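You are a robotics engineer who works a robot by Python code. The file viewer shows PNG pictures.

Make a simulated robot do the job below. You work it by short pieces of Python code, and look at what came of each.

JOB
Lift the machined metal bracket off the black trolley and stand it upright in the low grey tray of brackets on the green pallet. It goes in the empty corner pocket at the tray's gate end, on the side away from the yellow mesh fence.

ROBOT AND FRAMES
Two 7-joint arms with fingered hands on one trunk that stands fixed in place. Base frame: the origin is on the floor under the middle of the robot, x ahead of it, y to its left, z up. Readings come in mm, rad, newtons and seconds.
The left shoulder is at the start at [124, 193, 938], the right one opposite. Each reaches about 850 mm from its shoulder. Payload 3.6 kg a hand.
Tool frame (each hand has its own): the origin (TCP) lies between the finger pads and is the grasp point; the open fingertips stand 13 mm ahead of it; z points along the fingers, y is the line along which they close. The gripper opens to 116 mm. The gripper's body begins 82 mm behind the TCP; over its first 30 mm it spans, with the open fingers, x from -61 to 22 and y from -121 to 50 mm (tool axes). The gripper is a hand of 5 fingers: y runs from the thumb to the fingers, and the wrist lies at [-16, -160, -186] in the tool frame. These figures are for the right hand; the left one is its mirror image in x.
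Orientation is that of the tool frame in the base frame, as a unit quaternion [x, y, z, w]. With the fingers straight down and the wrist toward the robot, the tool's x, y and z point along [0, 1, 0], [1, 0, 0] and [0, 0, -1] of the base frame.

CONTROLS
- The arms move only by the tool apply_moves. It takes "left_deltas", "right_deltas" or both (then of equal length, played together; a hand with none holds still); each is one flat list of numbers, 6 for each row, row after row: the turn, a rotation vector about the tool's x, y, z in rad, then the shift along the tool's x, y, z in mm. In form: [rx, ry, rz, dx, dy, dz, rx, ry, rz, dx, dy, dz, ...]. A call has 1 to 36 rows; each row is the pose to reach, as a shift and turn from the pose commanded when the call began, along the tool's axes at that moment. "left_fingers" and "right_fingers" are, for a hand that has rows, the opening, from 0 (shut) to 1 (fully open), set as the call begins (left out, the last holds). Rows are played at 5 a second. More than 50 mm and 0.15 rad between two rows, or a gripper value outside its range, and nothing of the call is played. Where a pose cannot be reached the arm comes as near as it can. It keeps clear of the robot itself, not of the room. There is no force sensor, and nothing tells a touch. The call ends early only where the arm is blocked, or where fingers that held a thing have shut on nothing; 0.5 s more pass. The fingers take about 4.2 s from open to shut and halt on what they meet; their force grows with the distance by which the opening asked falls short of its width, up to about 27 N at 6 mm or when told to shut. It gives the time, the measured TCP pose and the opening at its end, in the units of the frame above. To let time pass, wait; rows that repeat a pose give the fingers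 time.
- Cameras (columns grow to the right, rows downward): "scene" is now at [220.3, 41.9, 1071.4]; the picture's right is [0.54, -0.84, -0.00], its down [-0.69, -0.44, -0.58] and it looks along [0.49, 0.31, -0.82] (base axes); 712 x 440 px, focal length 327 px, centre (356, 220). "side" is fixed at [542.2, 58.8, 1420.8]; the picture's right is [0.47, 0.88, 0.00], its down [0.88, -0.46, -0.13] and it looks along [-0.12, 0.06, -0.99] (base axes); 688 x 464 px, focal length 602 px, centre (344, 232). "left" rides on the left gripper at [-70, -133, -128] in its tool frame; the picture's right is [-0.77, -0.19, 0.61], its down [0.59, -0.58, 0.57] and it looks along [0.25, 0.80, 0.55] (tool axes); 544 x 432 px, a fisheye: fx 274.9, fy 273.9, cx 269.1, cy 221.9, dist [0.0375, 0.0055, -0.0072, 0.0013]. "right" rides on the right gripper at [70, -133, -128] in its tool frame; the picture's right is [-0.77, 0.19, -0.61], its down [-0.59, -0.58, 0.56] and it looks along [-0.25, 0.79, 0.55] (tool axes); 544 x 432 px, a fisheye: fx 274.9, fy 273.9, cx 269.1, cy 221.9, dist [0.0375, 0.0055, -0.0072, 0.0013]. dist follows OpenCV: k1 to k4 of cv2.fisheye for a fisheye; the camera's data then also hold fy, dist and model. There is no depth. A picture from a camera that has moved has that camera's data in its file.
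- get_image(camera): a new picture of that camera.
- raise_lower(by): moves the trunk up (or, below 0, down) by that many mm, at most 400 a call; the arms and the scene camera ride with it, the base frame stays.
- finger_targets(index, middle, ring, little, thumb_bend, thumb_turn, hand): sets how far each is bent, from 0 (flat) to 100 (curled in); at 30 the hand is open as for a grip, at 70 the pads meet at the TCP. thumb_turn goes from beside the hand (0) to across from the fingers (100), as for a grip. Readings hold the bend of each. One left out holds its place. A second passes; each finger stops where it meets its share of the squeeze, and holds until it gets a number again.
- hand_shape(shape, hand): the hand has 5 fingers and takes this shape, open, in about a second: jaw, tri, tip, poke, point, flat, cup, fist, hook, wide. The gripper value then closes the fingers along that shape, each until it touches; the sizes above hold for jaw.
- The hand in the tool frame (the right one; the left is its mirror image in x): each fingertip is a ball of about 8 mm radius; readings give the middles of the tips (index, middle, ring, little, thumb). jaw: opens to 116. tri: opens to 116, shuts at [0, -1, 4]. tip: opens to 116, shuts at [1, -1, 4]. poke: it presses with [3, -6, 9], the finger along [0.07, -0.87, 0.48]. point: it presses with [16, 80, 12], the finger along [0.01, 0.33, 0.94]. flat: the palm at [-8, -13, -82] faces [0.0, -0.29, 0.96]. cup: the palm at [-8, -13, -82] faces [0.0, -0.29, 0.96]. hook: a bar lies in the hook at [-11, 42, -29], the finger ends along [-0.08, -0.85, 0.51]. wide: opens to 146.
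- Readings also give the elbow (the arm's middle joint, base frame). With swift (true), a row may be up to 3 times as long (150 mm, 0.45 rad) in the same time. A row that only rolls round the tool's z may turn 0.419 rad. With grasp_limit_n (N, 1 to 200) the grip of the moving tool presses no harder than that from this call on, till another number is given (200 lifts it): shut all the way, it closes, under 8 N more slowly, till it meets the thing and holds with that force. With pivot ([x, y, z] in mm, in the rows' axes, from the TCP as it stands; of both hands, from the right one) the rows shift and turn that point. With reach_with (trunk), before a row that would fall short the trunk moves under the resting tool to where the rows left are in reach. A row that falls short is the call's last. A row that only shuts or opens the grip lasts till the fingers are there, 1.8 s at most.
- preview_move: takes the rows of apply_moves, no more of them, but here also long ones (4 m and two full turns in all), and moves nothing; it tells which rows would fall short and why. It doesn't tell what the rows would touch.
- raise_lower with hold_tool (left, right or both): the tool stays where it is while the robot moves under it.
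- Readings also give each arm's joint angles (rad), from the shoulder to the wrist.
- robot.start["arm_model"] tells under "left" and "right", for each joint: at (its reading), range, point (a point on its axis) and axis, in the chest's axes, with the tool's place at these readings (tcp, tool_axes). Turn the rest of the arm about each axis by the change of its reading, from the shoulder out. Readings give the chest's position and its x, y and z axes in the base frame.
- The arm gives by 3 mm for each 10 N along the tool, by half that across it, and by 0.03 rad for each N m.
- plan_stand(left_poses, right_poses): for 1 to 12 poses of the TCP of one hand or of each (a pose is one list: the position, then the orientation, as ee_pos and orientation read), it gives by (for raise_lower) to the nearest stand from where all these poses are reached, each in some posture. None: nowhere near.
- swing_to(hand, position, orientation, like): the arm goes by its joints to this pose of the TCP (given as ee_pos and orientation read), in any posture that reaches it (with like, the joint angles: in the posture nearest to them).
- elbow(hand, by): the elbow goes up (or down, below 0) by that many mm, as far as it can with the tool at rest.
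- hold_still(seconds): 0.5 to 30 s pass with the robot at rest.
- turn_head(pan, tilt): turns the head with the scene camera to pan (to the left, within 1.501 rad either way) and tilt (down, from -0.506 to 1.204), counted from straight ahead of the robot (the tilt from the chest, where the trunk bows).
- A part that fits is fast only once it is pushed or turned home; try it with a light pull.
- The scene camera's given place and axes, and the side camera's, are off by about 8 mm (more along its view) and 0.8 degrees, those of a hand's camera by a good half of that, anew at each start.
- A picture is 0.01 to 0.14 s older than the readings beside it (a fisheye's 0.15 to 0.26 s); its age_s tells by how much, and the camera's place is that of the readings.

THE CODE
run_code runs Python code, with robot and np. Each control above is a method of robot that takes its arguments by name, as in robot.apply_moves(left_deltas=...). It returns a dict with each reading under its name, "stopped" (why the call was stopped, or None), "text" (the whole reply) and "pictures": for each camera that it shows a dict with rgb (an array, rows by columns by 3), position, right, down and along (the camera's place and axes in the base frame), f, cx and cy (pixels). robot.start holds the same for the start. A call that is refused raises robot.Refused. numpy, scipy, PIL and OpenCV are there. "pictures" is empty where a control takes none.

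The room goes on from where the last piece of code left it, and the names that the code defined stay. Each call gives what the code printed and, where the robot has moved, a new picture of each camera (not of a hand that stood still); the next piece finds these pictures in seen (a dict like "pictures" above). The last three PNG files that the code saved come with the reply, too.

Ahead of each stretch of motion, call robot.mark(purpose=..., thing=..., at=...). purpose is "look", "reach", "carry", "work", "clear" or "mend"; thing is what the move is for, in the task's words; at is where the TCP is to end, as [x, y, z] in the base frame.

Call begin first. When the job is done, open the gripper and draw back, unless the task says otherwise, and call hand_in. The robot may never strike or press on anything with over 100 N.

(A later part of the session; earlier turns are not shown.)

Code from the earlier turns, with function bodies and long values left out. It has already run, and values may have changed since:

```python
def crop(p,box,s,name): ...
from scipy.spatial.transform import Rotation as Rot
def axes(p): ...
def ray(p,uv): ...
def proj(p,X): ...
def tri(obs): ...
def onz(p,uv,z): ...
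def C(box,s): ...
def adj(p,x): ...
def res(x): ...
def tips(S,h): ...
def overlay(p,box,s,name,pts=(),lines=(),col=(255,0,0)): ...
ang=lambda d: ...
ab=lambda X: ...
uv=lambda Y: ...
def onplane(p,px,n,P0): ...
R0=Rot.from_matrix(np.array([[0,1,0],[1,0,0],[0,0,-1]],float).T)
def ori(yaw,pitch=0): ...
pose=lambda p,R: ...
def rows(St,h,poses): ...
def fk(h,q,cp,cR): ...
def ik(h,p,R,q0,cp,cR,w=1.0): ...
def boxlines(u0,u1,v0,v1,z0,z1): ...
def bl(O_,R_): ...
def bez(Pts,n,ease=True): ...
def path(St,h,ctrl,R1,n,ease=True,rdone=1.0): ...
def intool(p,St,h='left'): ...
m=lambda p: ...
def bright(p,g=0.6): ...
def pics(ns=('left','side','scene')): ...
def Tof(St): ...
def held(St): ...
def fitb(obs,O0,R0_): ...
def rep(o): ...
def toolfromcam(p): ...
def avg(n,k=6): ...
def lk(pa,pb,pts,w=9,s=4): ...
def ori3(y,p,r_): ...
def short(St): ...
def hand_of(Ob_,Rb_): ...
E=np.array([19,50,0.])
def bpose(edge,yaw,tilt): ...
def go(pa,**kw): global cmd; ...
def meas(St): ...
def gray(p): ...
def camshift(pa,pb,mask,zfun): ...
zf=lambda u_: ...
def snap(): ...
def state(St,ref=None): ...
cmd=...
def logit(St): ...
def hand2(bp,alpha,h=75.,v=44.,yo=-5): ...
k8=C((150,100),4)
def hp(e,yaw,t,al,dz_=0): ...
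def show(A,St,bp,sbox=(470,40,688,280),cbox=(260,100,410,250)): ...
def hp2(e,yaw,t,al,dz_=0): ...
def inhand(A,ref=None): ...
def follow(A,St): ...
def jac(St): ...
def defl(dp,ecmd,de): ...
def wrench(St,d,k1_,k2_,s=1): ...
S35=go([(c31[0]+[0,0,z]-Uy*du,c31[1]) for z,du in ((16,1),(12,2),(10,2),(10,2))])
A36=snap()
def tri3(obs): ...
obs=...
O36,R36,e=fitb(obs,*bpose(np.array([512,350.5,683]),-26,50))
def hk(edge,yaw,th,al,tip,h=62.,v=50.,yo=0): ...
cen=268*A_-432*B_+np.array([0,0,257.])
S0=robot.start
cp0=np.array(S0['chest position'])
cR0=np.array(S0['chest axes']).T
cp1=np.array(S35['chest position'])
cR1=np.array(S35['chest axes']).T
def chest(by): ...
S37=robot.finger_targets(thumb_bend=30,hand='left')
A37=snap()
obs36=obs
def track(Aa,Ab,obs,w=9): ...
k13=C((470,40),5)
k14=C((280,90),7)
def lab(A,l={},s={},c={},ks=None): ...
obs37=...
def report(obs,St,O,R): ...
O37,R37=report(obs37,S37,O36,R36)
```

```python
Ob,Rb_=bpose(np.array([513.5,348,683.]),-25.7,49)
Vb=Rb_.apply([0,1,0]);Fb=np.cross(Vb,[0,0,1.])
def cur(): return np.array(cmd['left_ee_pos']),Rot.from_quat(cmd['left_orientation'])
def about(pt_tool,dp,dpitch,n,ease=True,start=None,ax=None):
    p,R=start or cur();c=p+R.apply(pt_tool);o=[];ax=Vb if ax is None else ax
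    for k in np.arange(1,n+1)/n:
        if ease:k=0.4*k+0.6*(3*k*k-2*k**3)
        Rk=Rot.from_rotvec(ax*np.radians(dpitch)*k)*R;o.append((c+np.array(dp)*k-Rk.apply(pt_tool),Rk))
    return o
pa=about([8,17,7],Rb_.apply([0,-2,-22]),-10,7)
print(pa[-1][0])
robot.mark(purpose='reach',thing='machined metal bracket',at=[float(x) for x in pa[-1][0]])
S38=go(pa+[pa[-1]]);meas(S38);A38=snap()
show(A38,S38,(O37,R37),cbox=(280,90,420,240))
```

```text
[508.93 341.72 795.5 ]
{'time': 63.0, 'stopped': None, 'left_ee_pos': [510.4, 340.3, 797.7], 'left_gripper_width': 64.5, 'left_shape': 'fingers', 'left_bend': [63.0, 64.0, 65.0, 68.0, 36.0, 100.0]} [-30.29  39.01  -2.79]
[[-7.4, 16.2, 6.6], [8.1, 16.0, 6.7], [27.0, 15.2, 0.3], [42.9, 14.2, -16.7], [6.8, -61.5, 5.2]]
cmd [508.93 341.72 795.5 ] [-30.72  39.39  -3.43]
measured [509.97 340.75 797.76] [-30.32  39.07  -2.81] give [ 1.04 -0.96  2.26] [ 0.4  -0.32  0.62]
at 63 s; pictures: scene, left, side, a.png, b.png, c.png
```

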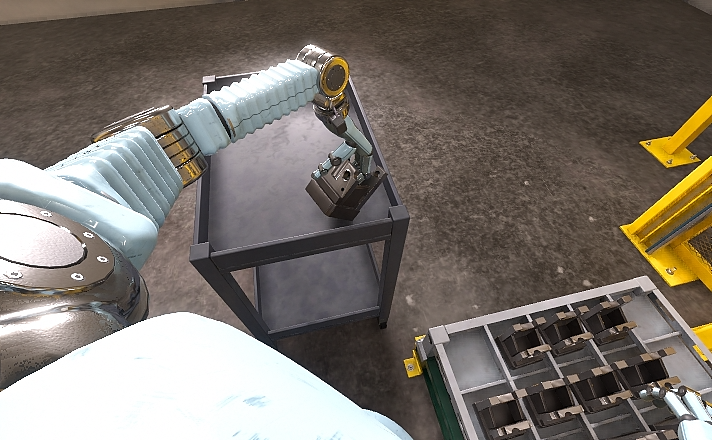

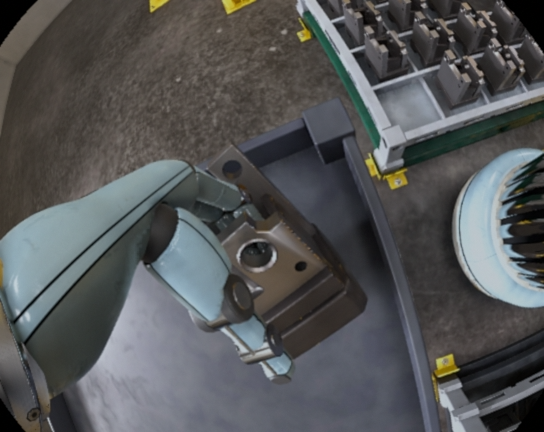

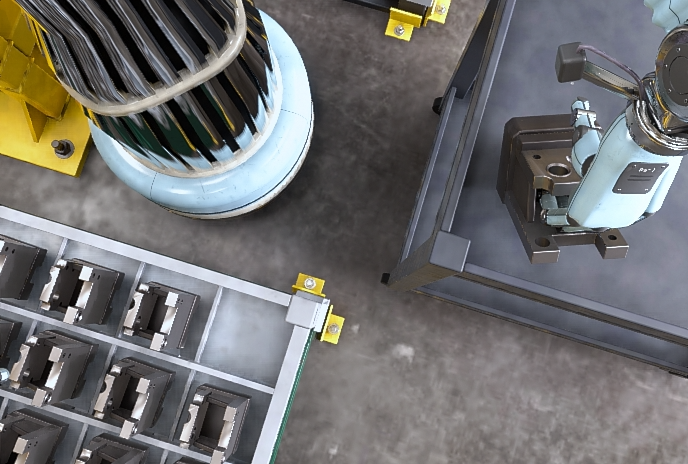

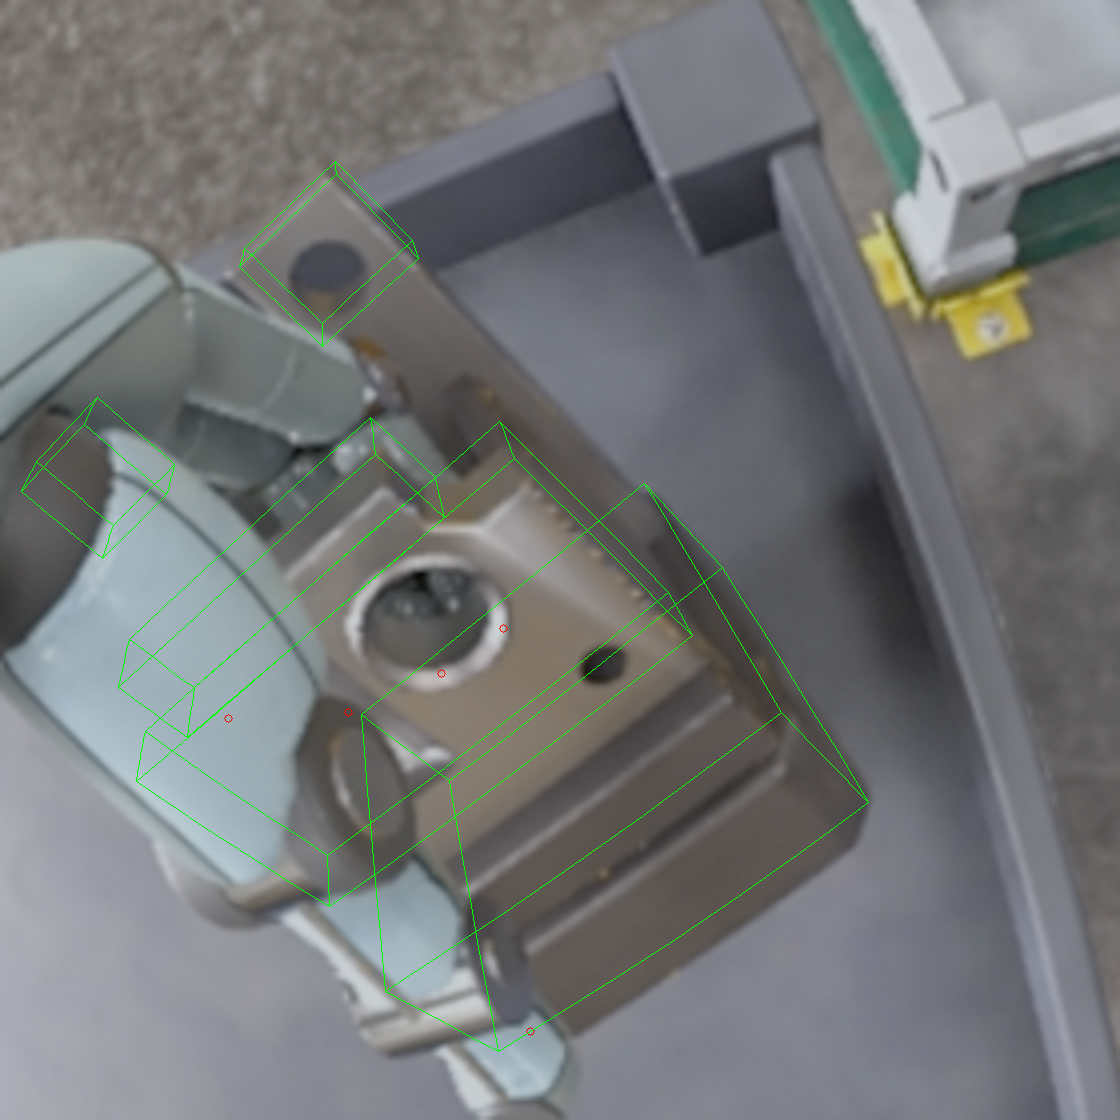

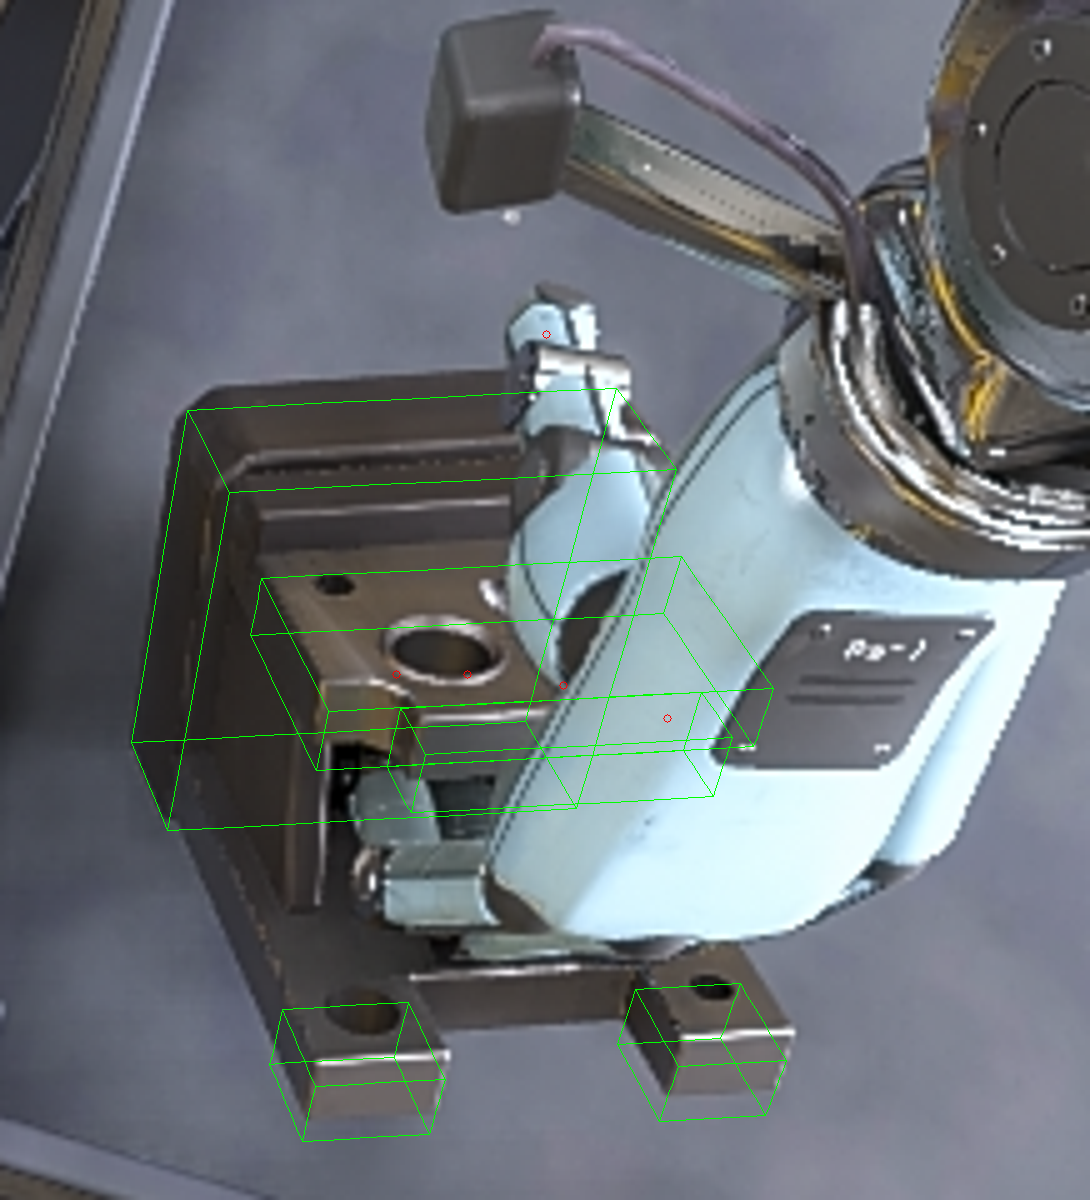

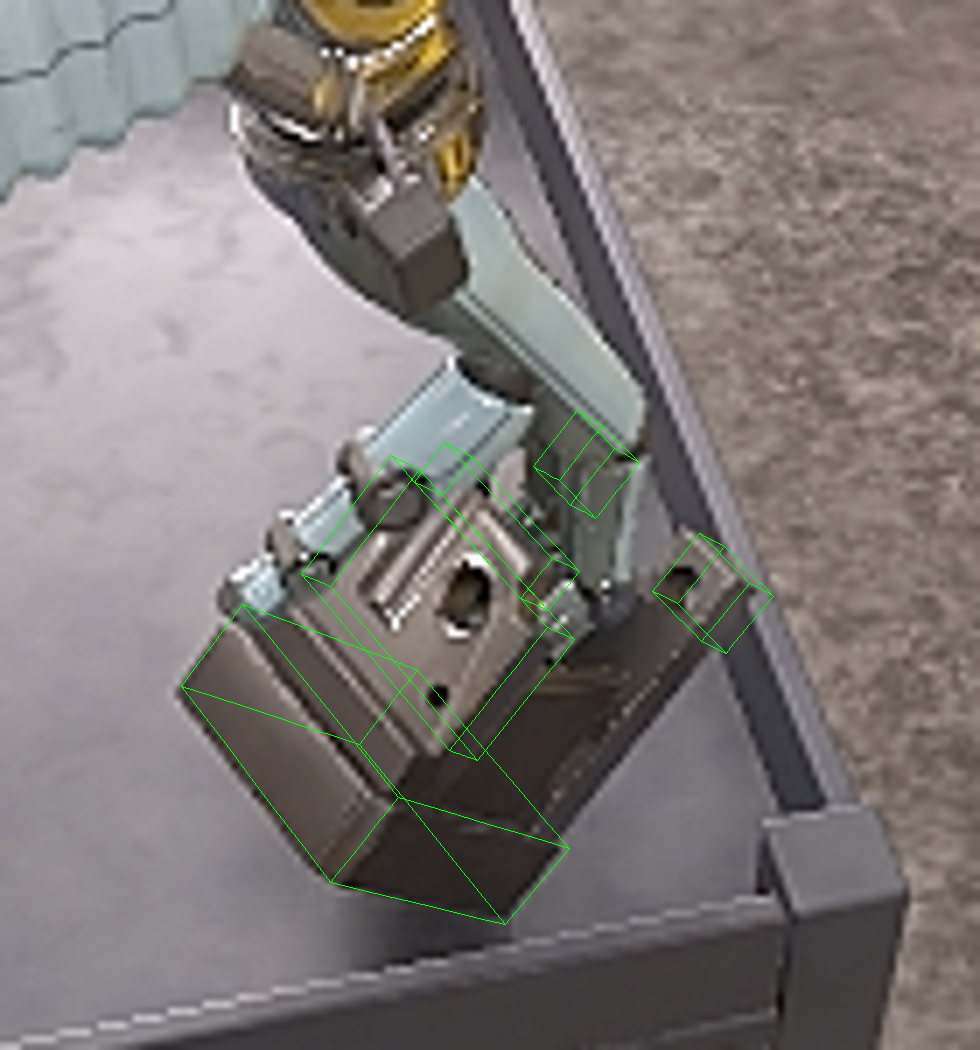

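```python
obs38=lab(A38,dict(h1=(602,664),he=(327,272),bigFO=(328,178),bigFI=(228,274),shF=(388,492),stepF=(530,487)),dict(h1=(335,584),he=(362,1010),bigFO=(315,1063),bigFI=(448,1054),bigBO=(303,1116),smBI=(665,1094),smBO=(775,1087),smFI=(682,1037),smFO=(793,1031),stepF=(323,686),shF=(422,720)),dict(h1=(437,695),h2=(322,565),he=(682,582)))
O38,R38=report(obs38,S38,O37,R37)
```

```text
edge [514.55 346.01 684.19] ab [ 608.51 -119.18  684.19] ypr [-26.56  45.08  -2.44] rms 0.93
tips in bracket
 [[ -45.79   31.61   73.75]
 [ -45.19   47.1    74.26]
 [ -45.69   65.78   81.3 ]
 [ -47.64   81.11   98.73]
 [-122.39   50.     67.77]]
hand rel [-3.17 -5.87  2.32]
at 63 s; pictures: none, as the robot has not moved
```

```python
Ob,Rb_=bpose(np.array([514.5,346,683.]),-26.2,45.5)
Vb=Rb_.apply([0,1,0]);Fb=np.cross(Vb,[0,0,1.]);Ub=Rb_.apply([1,0,0])
p_,R_=cur();pt=np.array([8,16,7.]);c_=p_+R_.apply(pt);pa=[]
for dv,dh,ro in ((-2,1.5,1),(-5,1.5,2.2),(-6.2,-1,3),(-6.2,-4.5,3),(-6.2,-7.5,3),(-6.2,-9,3),(-6.2,-9,3)):
    Rk=Rot.from_rotvec(Ub*np.radians(ro))*R_;pa.append((c_+Rb_.apply([0,dv,dh])-Rk.apply(pt),Rk))
robot.mark(purpose='reach',thing='machined metal bracket',at=[float(x) for x in pa[-1][0]])
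S39=go(pa);meas(S39);A39=snap()
obs39=track(A38,A39,obs38);O39,R39=report(obs39,S39,O38,R38)
show(A39,S39,(O39,R39),cbox=(280,90,420,240))
```

```text
{'time': 64.5, 'stopped': None, 'left_ee_pos': [502.9, 339.1, 792.0], 'left_gripper_width': 63.9, 'left_shape': 'fingers', 'left_bend': [64.0, 64.0, 65.0, 68.0, 36.0, 100.0]} [-30.    38.63  -0.09]
[[-7.4, 16.2, 6.6], [8.1, 16.0, 6.7], [27.0, 15.2, 0.3], [42.6, 15.0, -15.9], [7.2, -61.6, 5.0]]
cmd [500.08 338.86 788.93] [-31.13  39.56  -0.71]
measured [502.34 339.64 792.5 ] [-29.9   38.74  -0.1 ] give [2.27 0.77 3.57] [ 1.24 -0.82  0.62]
edge [510.83 341.69 680.71] ab [ 602.82 -119.59  680.71] ypr [-28.61  44.5   -5.85] rms 2.09
tips in bracket
 [[ -46.43   29.21   68.59]
 [ -46.35   44.62   70.28]
 [ -47.47   62.67   78.74]
 [ -49.05   76.31   96.56]
 [-123.72   45.8    64.12]]
hand rel [-1.69 -5.72  6.77]
at 65 s; pictures: scene, left, side, a.png, b.png, c.png
```

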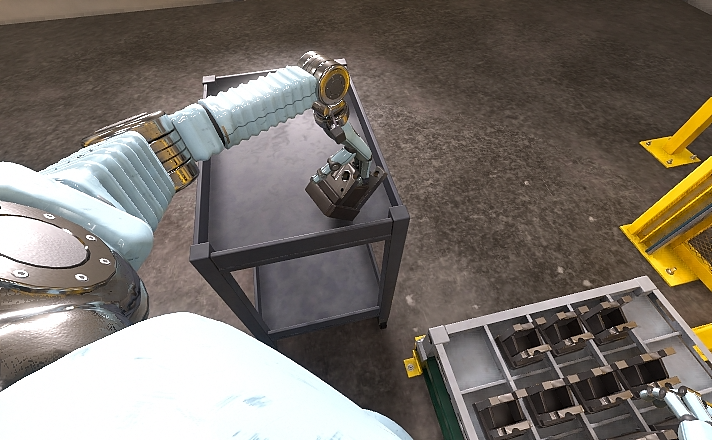

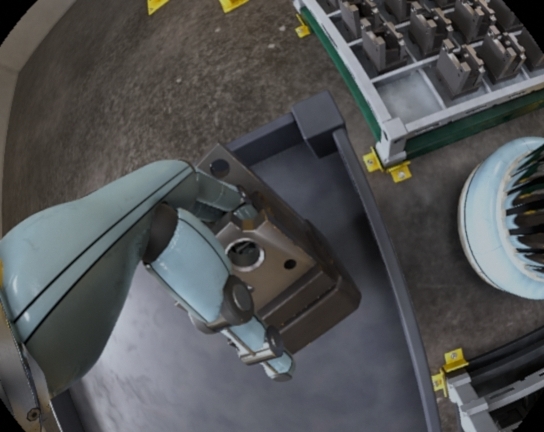

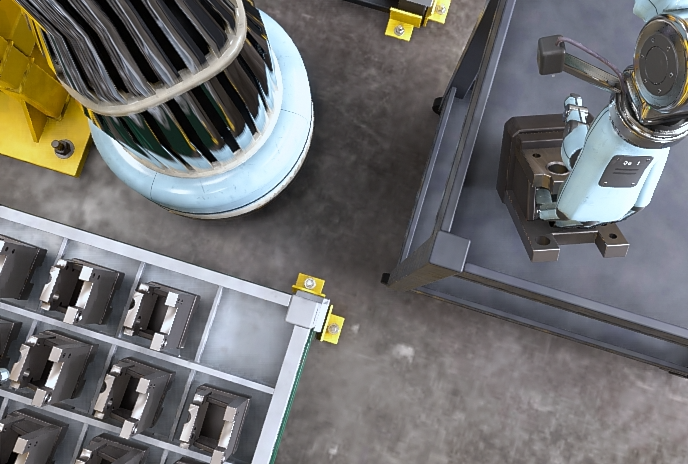

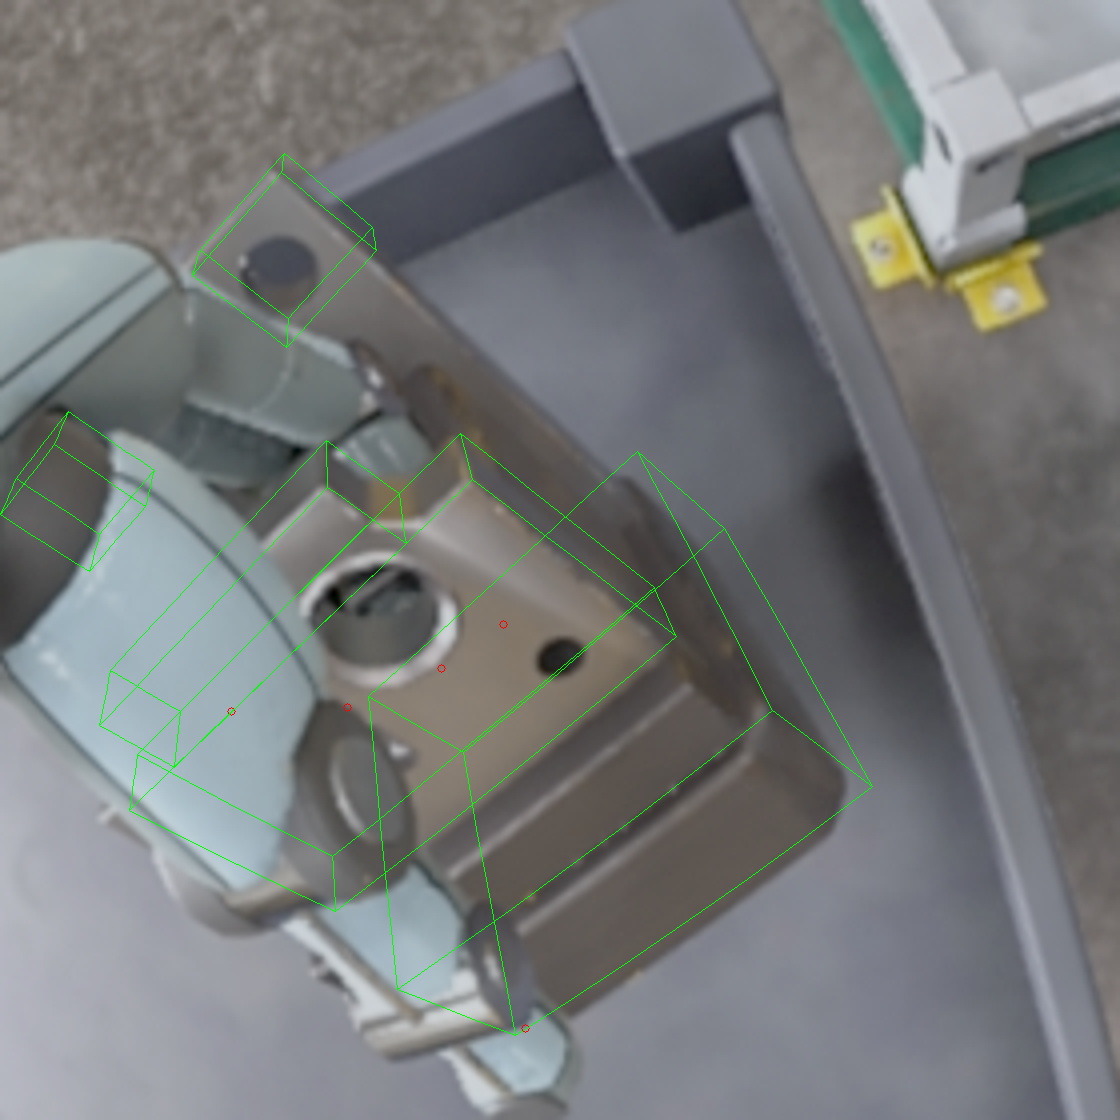

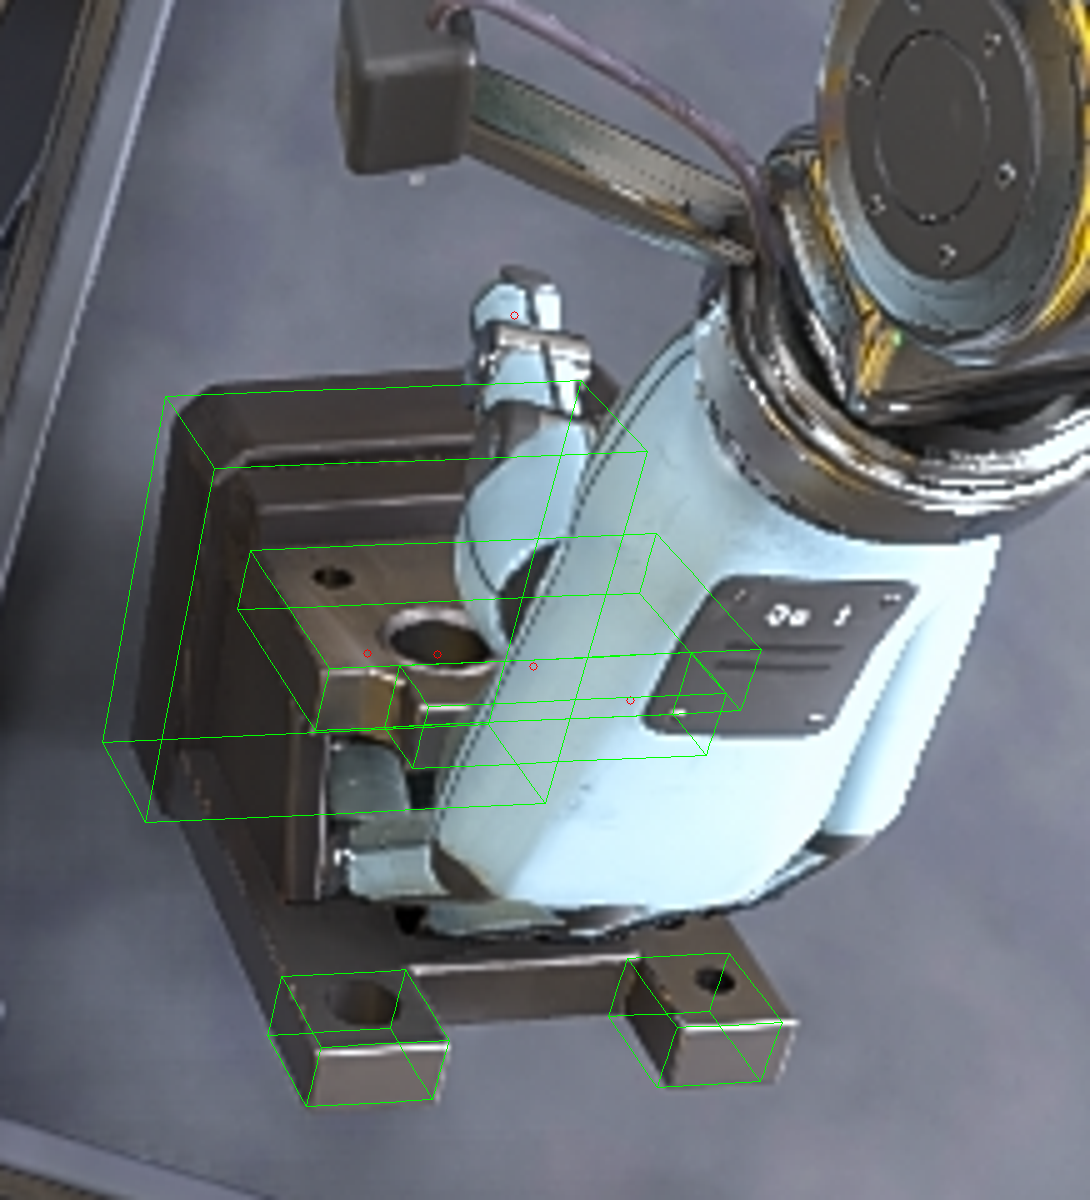

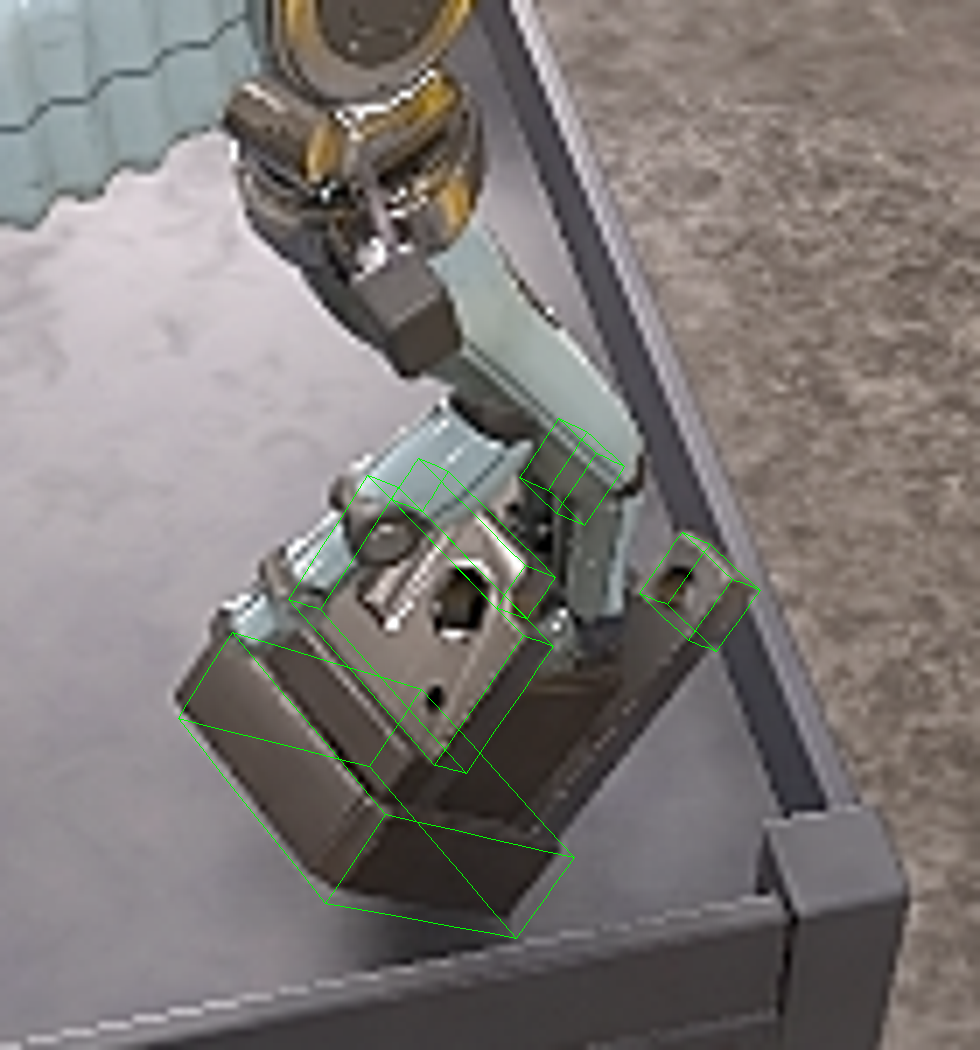

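```python
obs39=lab(A39,dict(h1=(560,657),he=(281,267),bigFO=(277,172),bigFI=(177,273),stepF=(474,483)),dict(h1=(334,577),he=(364,1002),bigFO=(317,1053),bigFI=(449,1044),bigBO=(305,1107),smBI=(667,1086),smBO=(777,1079),smFI=(686,1027),smFO=(797,1021),stepF=(324,674),shF=(424,708)),dict(h1=(433,697),he=(678,580)))
O39,R39=report(obs39,S39,O38,R38)
crop(bright(A39['left']),(100,130,380,410),4,'a.png')
```

```text
edge [515.45 348.06 683.05] ab [ 610.59 -118.36  683.05] ypr [-25.94  44.09  -1.24] rms 0.78
tips in bracket
 [[ -45.73   27.     67.26]
 [ -45.13   42.46   68.21]
 [ -45.57   60.93   75.8 ]
 [ -46.53   75.44   92.96]
 [-122.47   45.91   62.66]]
hand rel [-3.3  -5.31  3.99]
at 65 s; pictures: a.png
```

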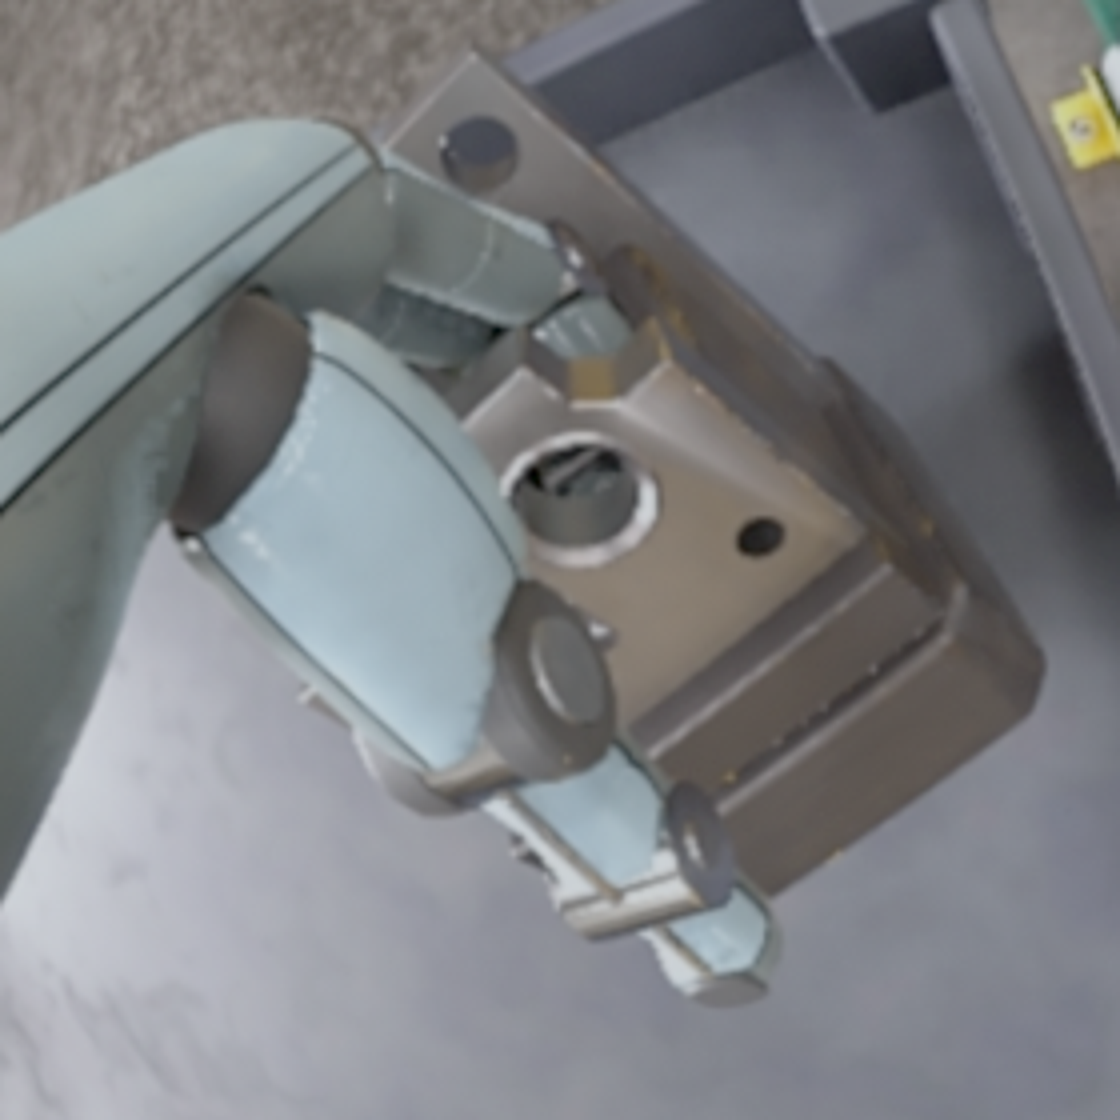

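```python
eB=np.array([515.3,347.8,683.]);yB=-25.9
def hk2(edge,yaw,th,al,tip,h=69.,v=43.,yo=-3.3,ro=3.,u=-45.2):
    O,R=bpose(np.array(edge,float),yaw,th);Rh=R*ori3(yo,-al,ro)
    return O+R.apply([u,v,h])-Rh.apply([8.1,tip[0],tip[1]]),Rh
Ox,Rx=bpose(eB,yB,44.1);p_,R_=cur();print(Rx.inv().apply(p_+R_.apply([8.1,16,6.7])-Ox),(Rx.inv()*R_*R0.inv()).as_euler('ZYX',degrees=True))
print(Rx.inv().apply(tips(S39,'left')[1]-Ox),(Rx.inv()*Rot.from_quat(S39['left_orientation'])*R0.inv()).as_euler('ZYX',degrees=True))
robot.mark(purpose='reach',thing='machined metal bracket',at=[float(x) for x in p_])
S40=robot.finger_targets(index=77,middle=77,ring=77,little=77,hand='left');short(S40);meas(S40)
```

```text
[-44.76  42.56  64.23] [-4.05 -4.41  2.94]
[-45.17  44.23  68.39] [-3.22 -5.39  2.77]
{'time': 65.8, 'stopped': None, 'left_ee_pos': [505.3, 337.4, 789.6], 'left_gripper_width': 59.9, 'left_shape': 'fingers', 'left_bend': [68.0, 69.0, 71.0, 71.0, 36.0, 100.0]} [-30.55  37.37  -1.  ]
[[-7.2, 9.5, 6.4], [10.2, 7.6, 6.3], [27.9, 6.1, -1.6], [42.1, 8.4, -16.6], [7.2, -62.4, 4.1]]
measured [505.65 337.99 790.09] [-30.59  37.44  -0.98] give [ 5.57 -0.87  1.16] [ 0.55 -2.12 -0.26]
at 66 s; pictures: scene, left, side
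```

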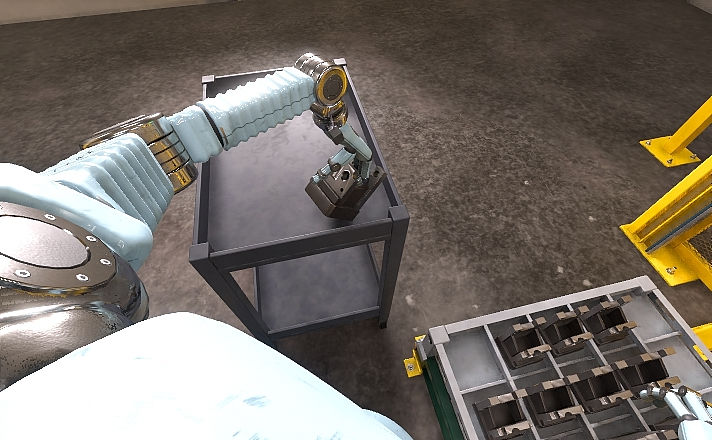

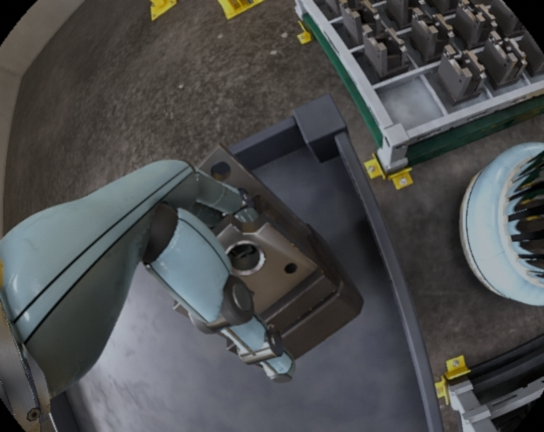

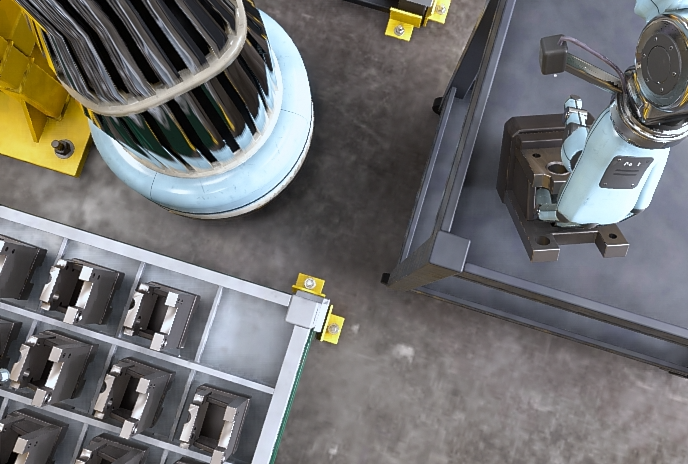

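```python
A40=snap()
obs40=track(A39,A40,obs39);O40,R40=report(obs40,S40,O39,R39)
def show0(A,lbox=(150,100,430,380),sbox=(470,40,688,280),cbox=(280,90,420,240)):
    crop(bright(A['left']),lbox,4,'a.png');crop(bright(A['side'],1.0),sbox,5,'b.png');crop(bright(A['scene'],0.8),cbox,7,'c.png')
show0(A40)
```

```text
edge [514.93 346.44 685.8 ] ab [ 609.08 -119.14  685.8 ] ypr [-26.79  44.19  -2.17] rms 1.17
tips in bracket
 [[ -46.77   27.58   65.03]
 [ -47.81   45.02   66.06]
 [ -49.37   62.28   74.89]
 [ -48.18   75.4    90.96]
 [-117.64   45.86   59.95]]
hand rel [-3.26 -6.64  3.81]
at 66 s; pictures: a.png, b.png, c.png
```

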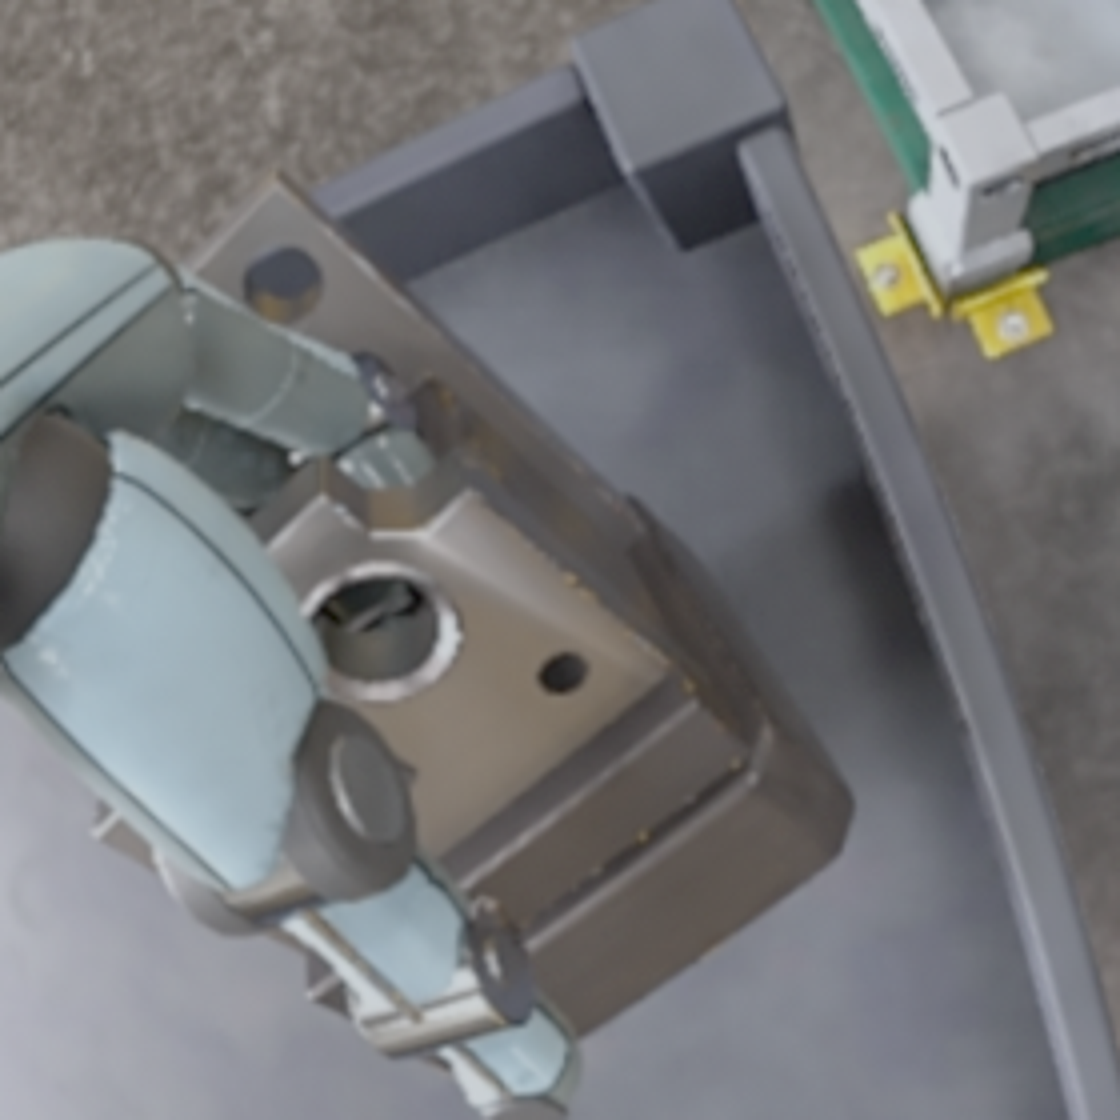

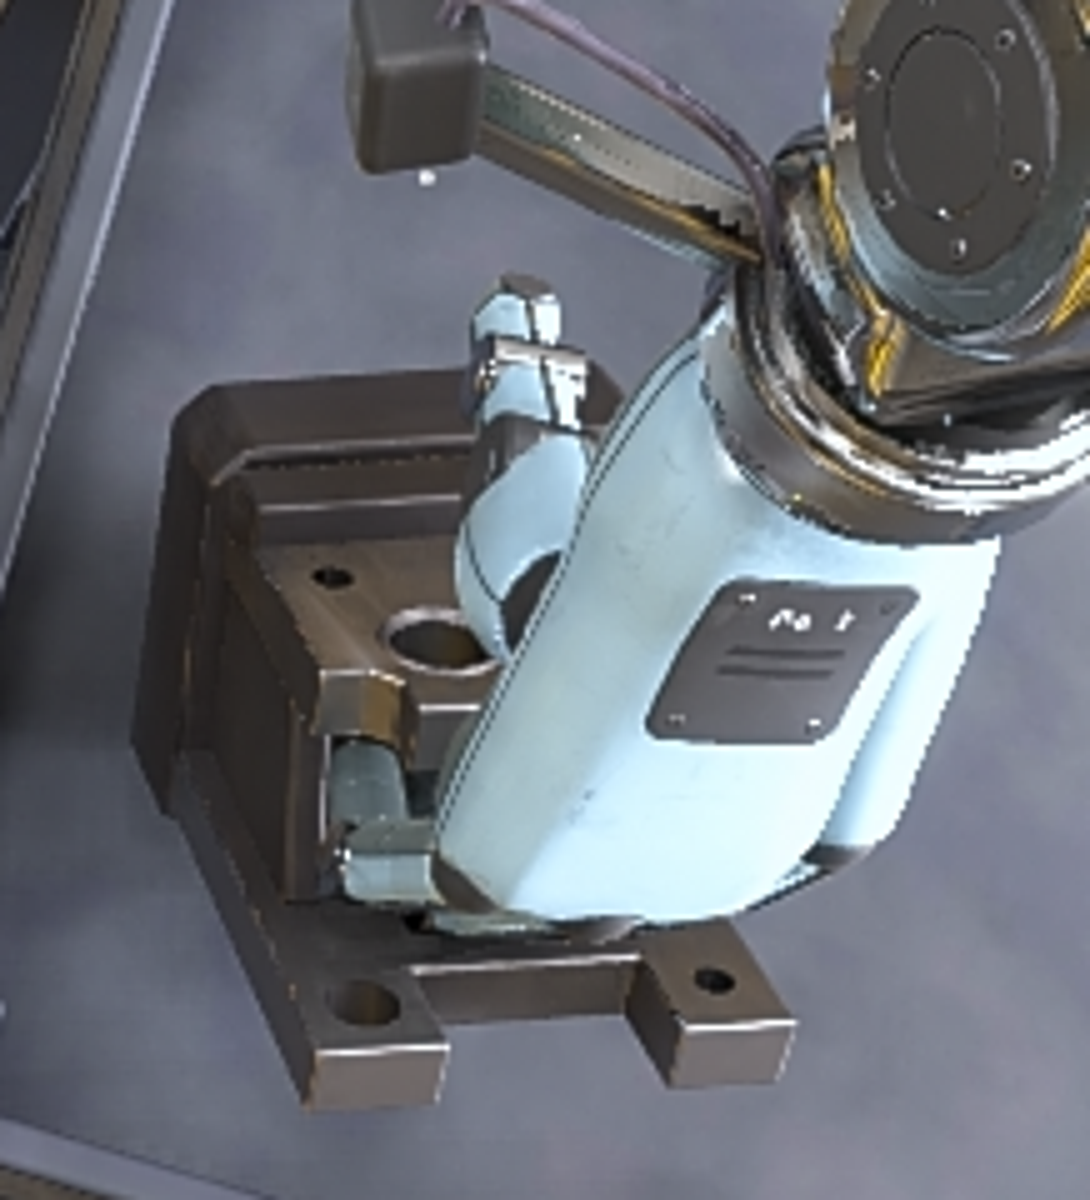

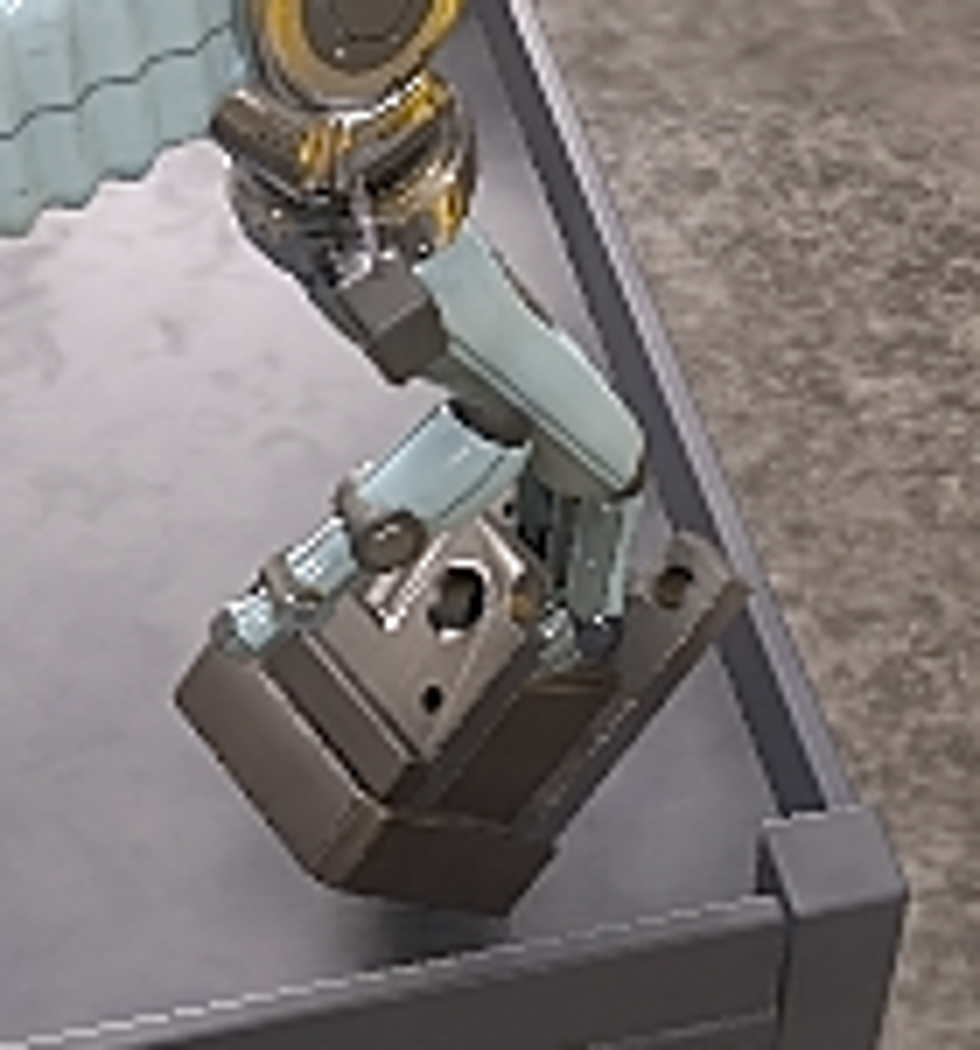

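```python
def delta(P0,P1,n,ease=True,hold=1):
    p,R=cur();o=[];rv=(P1[1]*P0[1].inv()).as_rotvec()
    for k in np.arange(1,n+1)/n:
        if ease:k=0.4*k+0.6*(3*k*k-2*k**3)
        o.append((p+(P1[0]-P0[0])*k,Rot.from_rotvec(rv*k)*R))
    return o+[o[-1]]*hold
pa=delta(hk2(eB,yB,44,6.6,(7.6,6.3),h=67),hk2(eB,yB,52,13.5,(1,3),h=69),7,hold=2)
robot.mark(purpose='work',thing='machined metal bracket',at=[float(x) for x in pa[-1][0]])
S41=go(pa);meas(S41);A41=snap()
obs41=track(A40,A41,obs40);O41,R41=report(obs41,S41,O40,R40);show0(A41)
```

```text
{'time': 68.1, 'stopped': None, 'left_ee_pos': [519.9, 331.5, 784.2], 'left_gripper_width': 61.5, 'left_shape': 'fingers', 'left_bend': [70.0, 71.0, 72.0, 72.0, 37.0, 100.0]} [-30.7   39.83  -1.2 ]
[[-7.3, 6.0, 5.2], [9.6, 5.1, 4.4], [27.2, 3.0, -3.1], [41.5, 7.6, -18.0], [8.0, -67.6, 2.5]]
cmd [516.02 330.89 782.61] [-31.15  40.64  -1.19]
measured [520.32 331.4  784.17] [-30.71  39.86  -1.3 ] give [4.3  0.52 1.56] [ 0.44 -0.78 -0.11]
edge [514.4  346.55 686.91] ab [ 608.78 -118.69  686.91] ypr [-26.97  52.08  -2.45] rms 3.4
tips in bracket
 [[ -43.9    28.84   64.16]
 [ -44.2    45.68   65.99]
 [ -47.06   62.87   74.17]
 [ -45.09   75.91   90.71]
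 [-115.65   48.26   52.57]]
hand rel [ -3.46 -12.04   4.31]
at 68 s; pictures: scene, left, side, a.png, b.png, c.png
```

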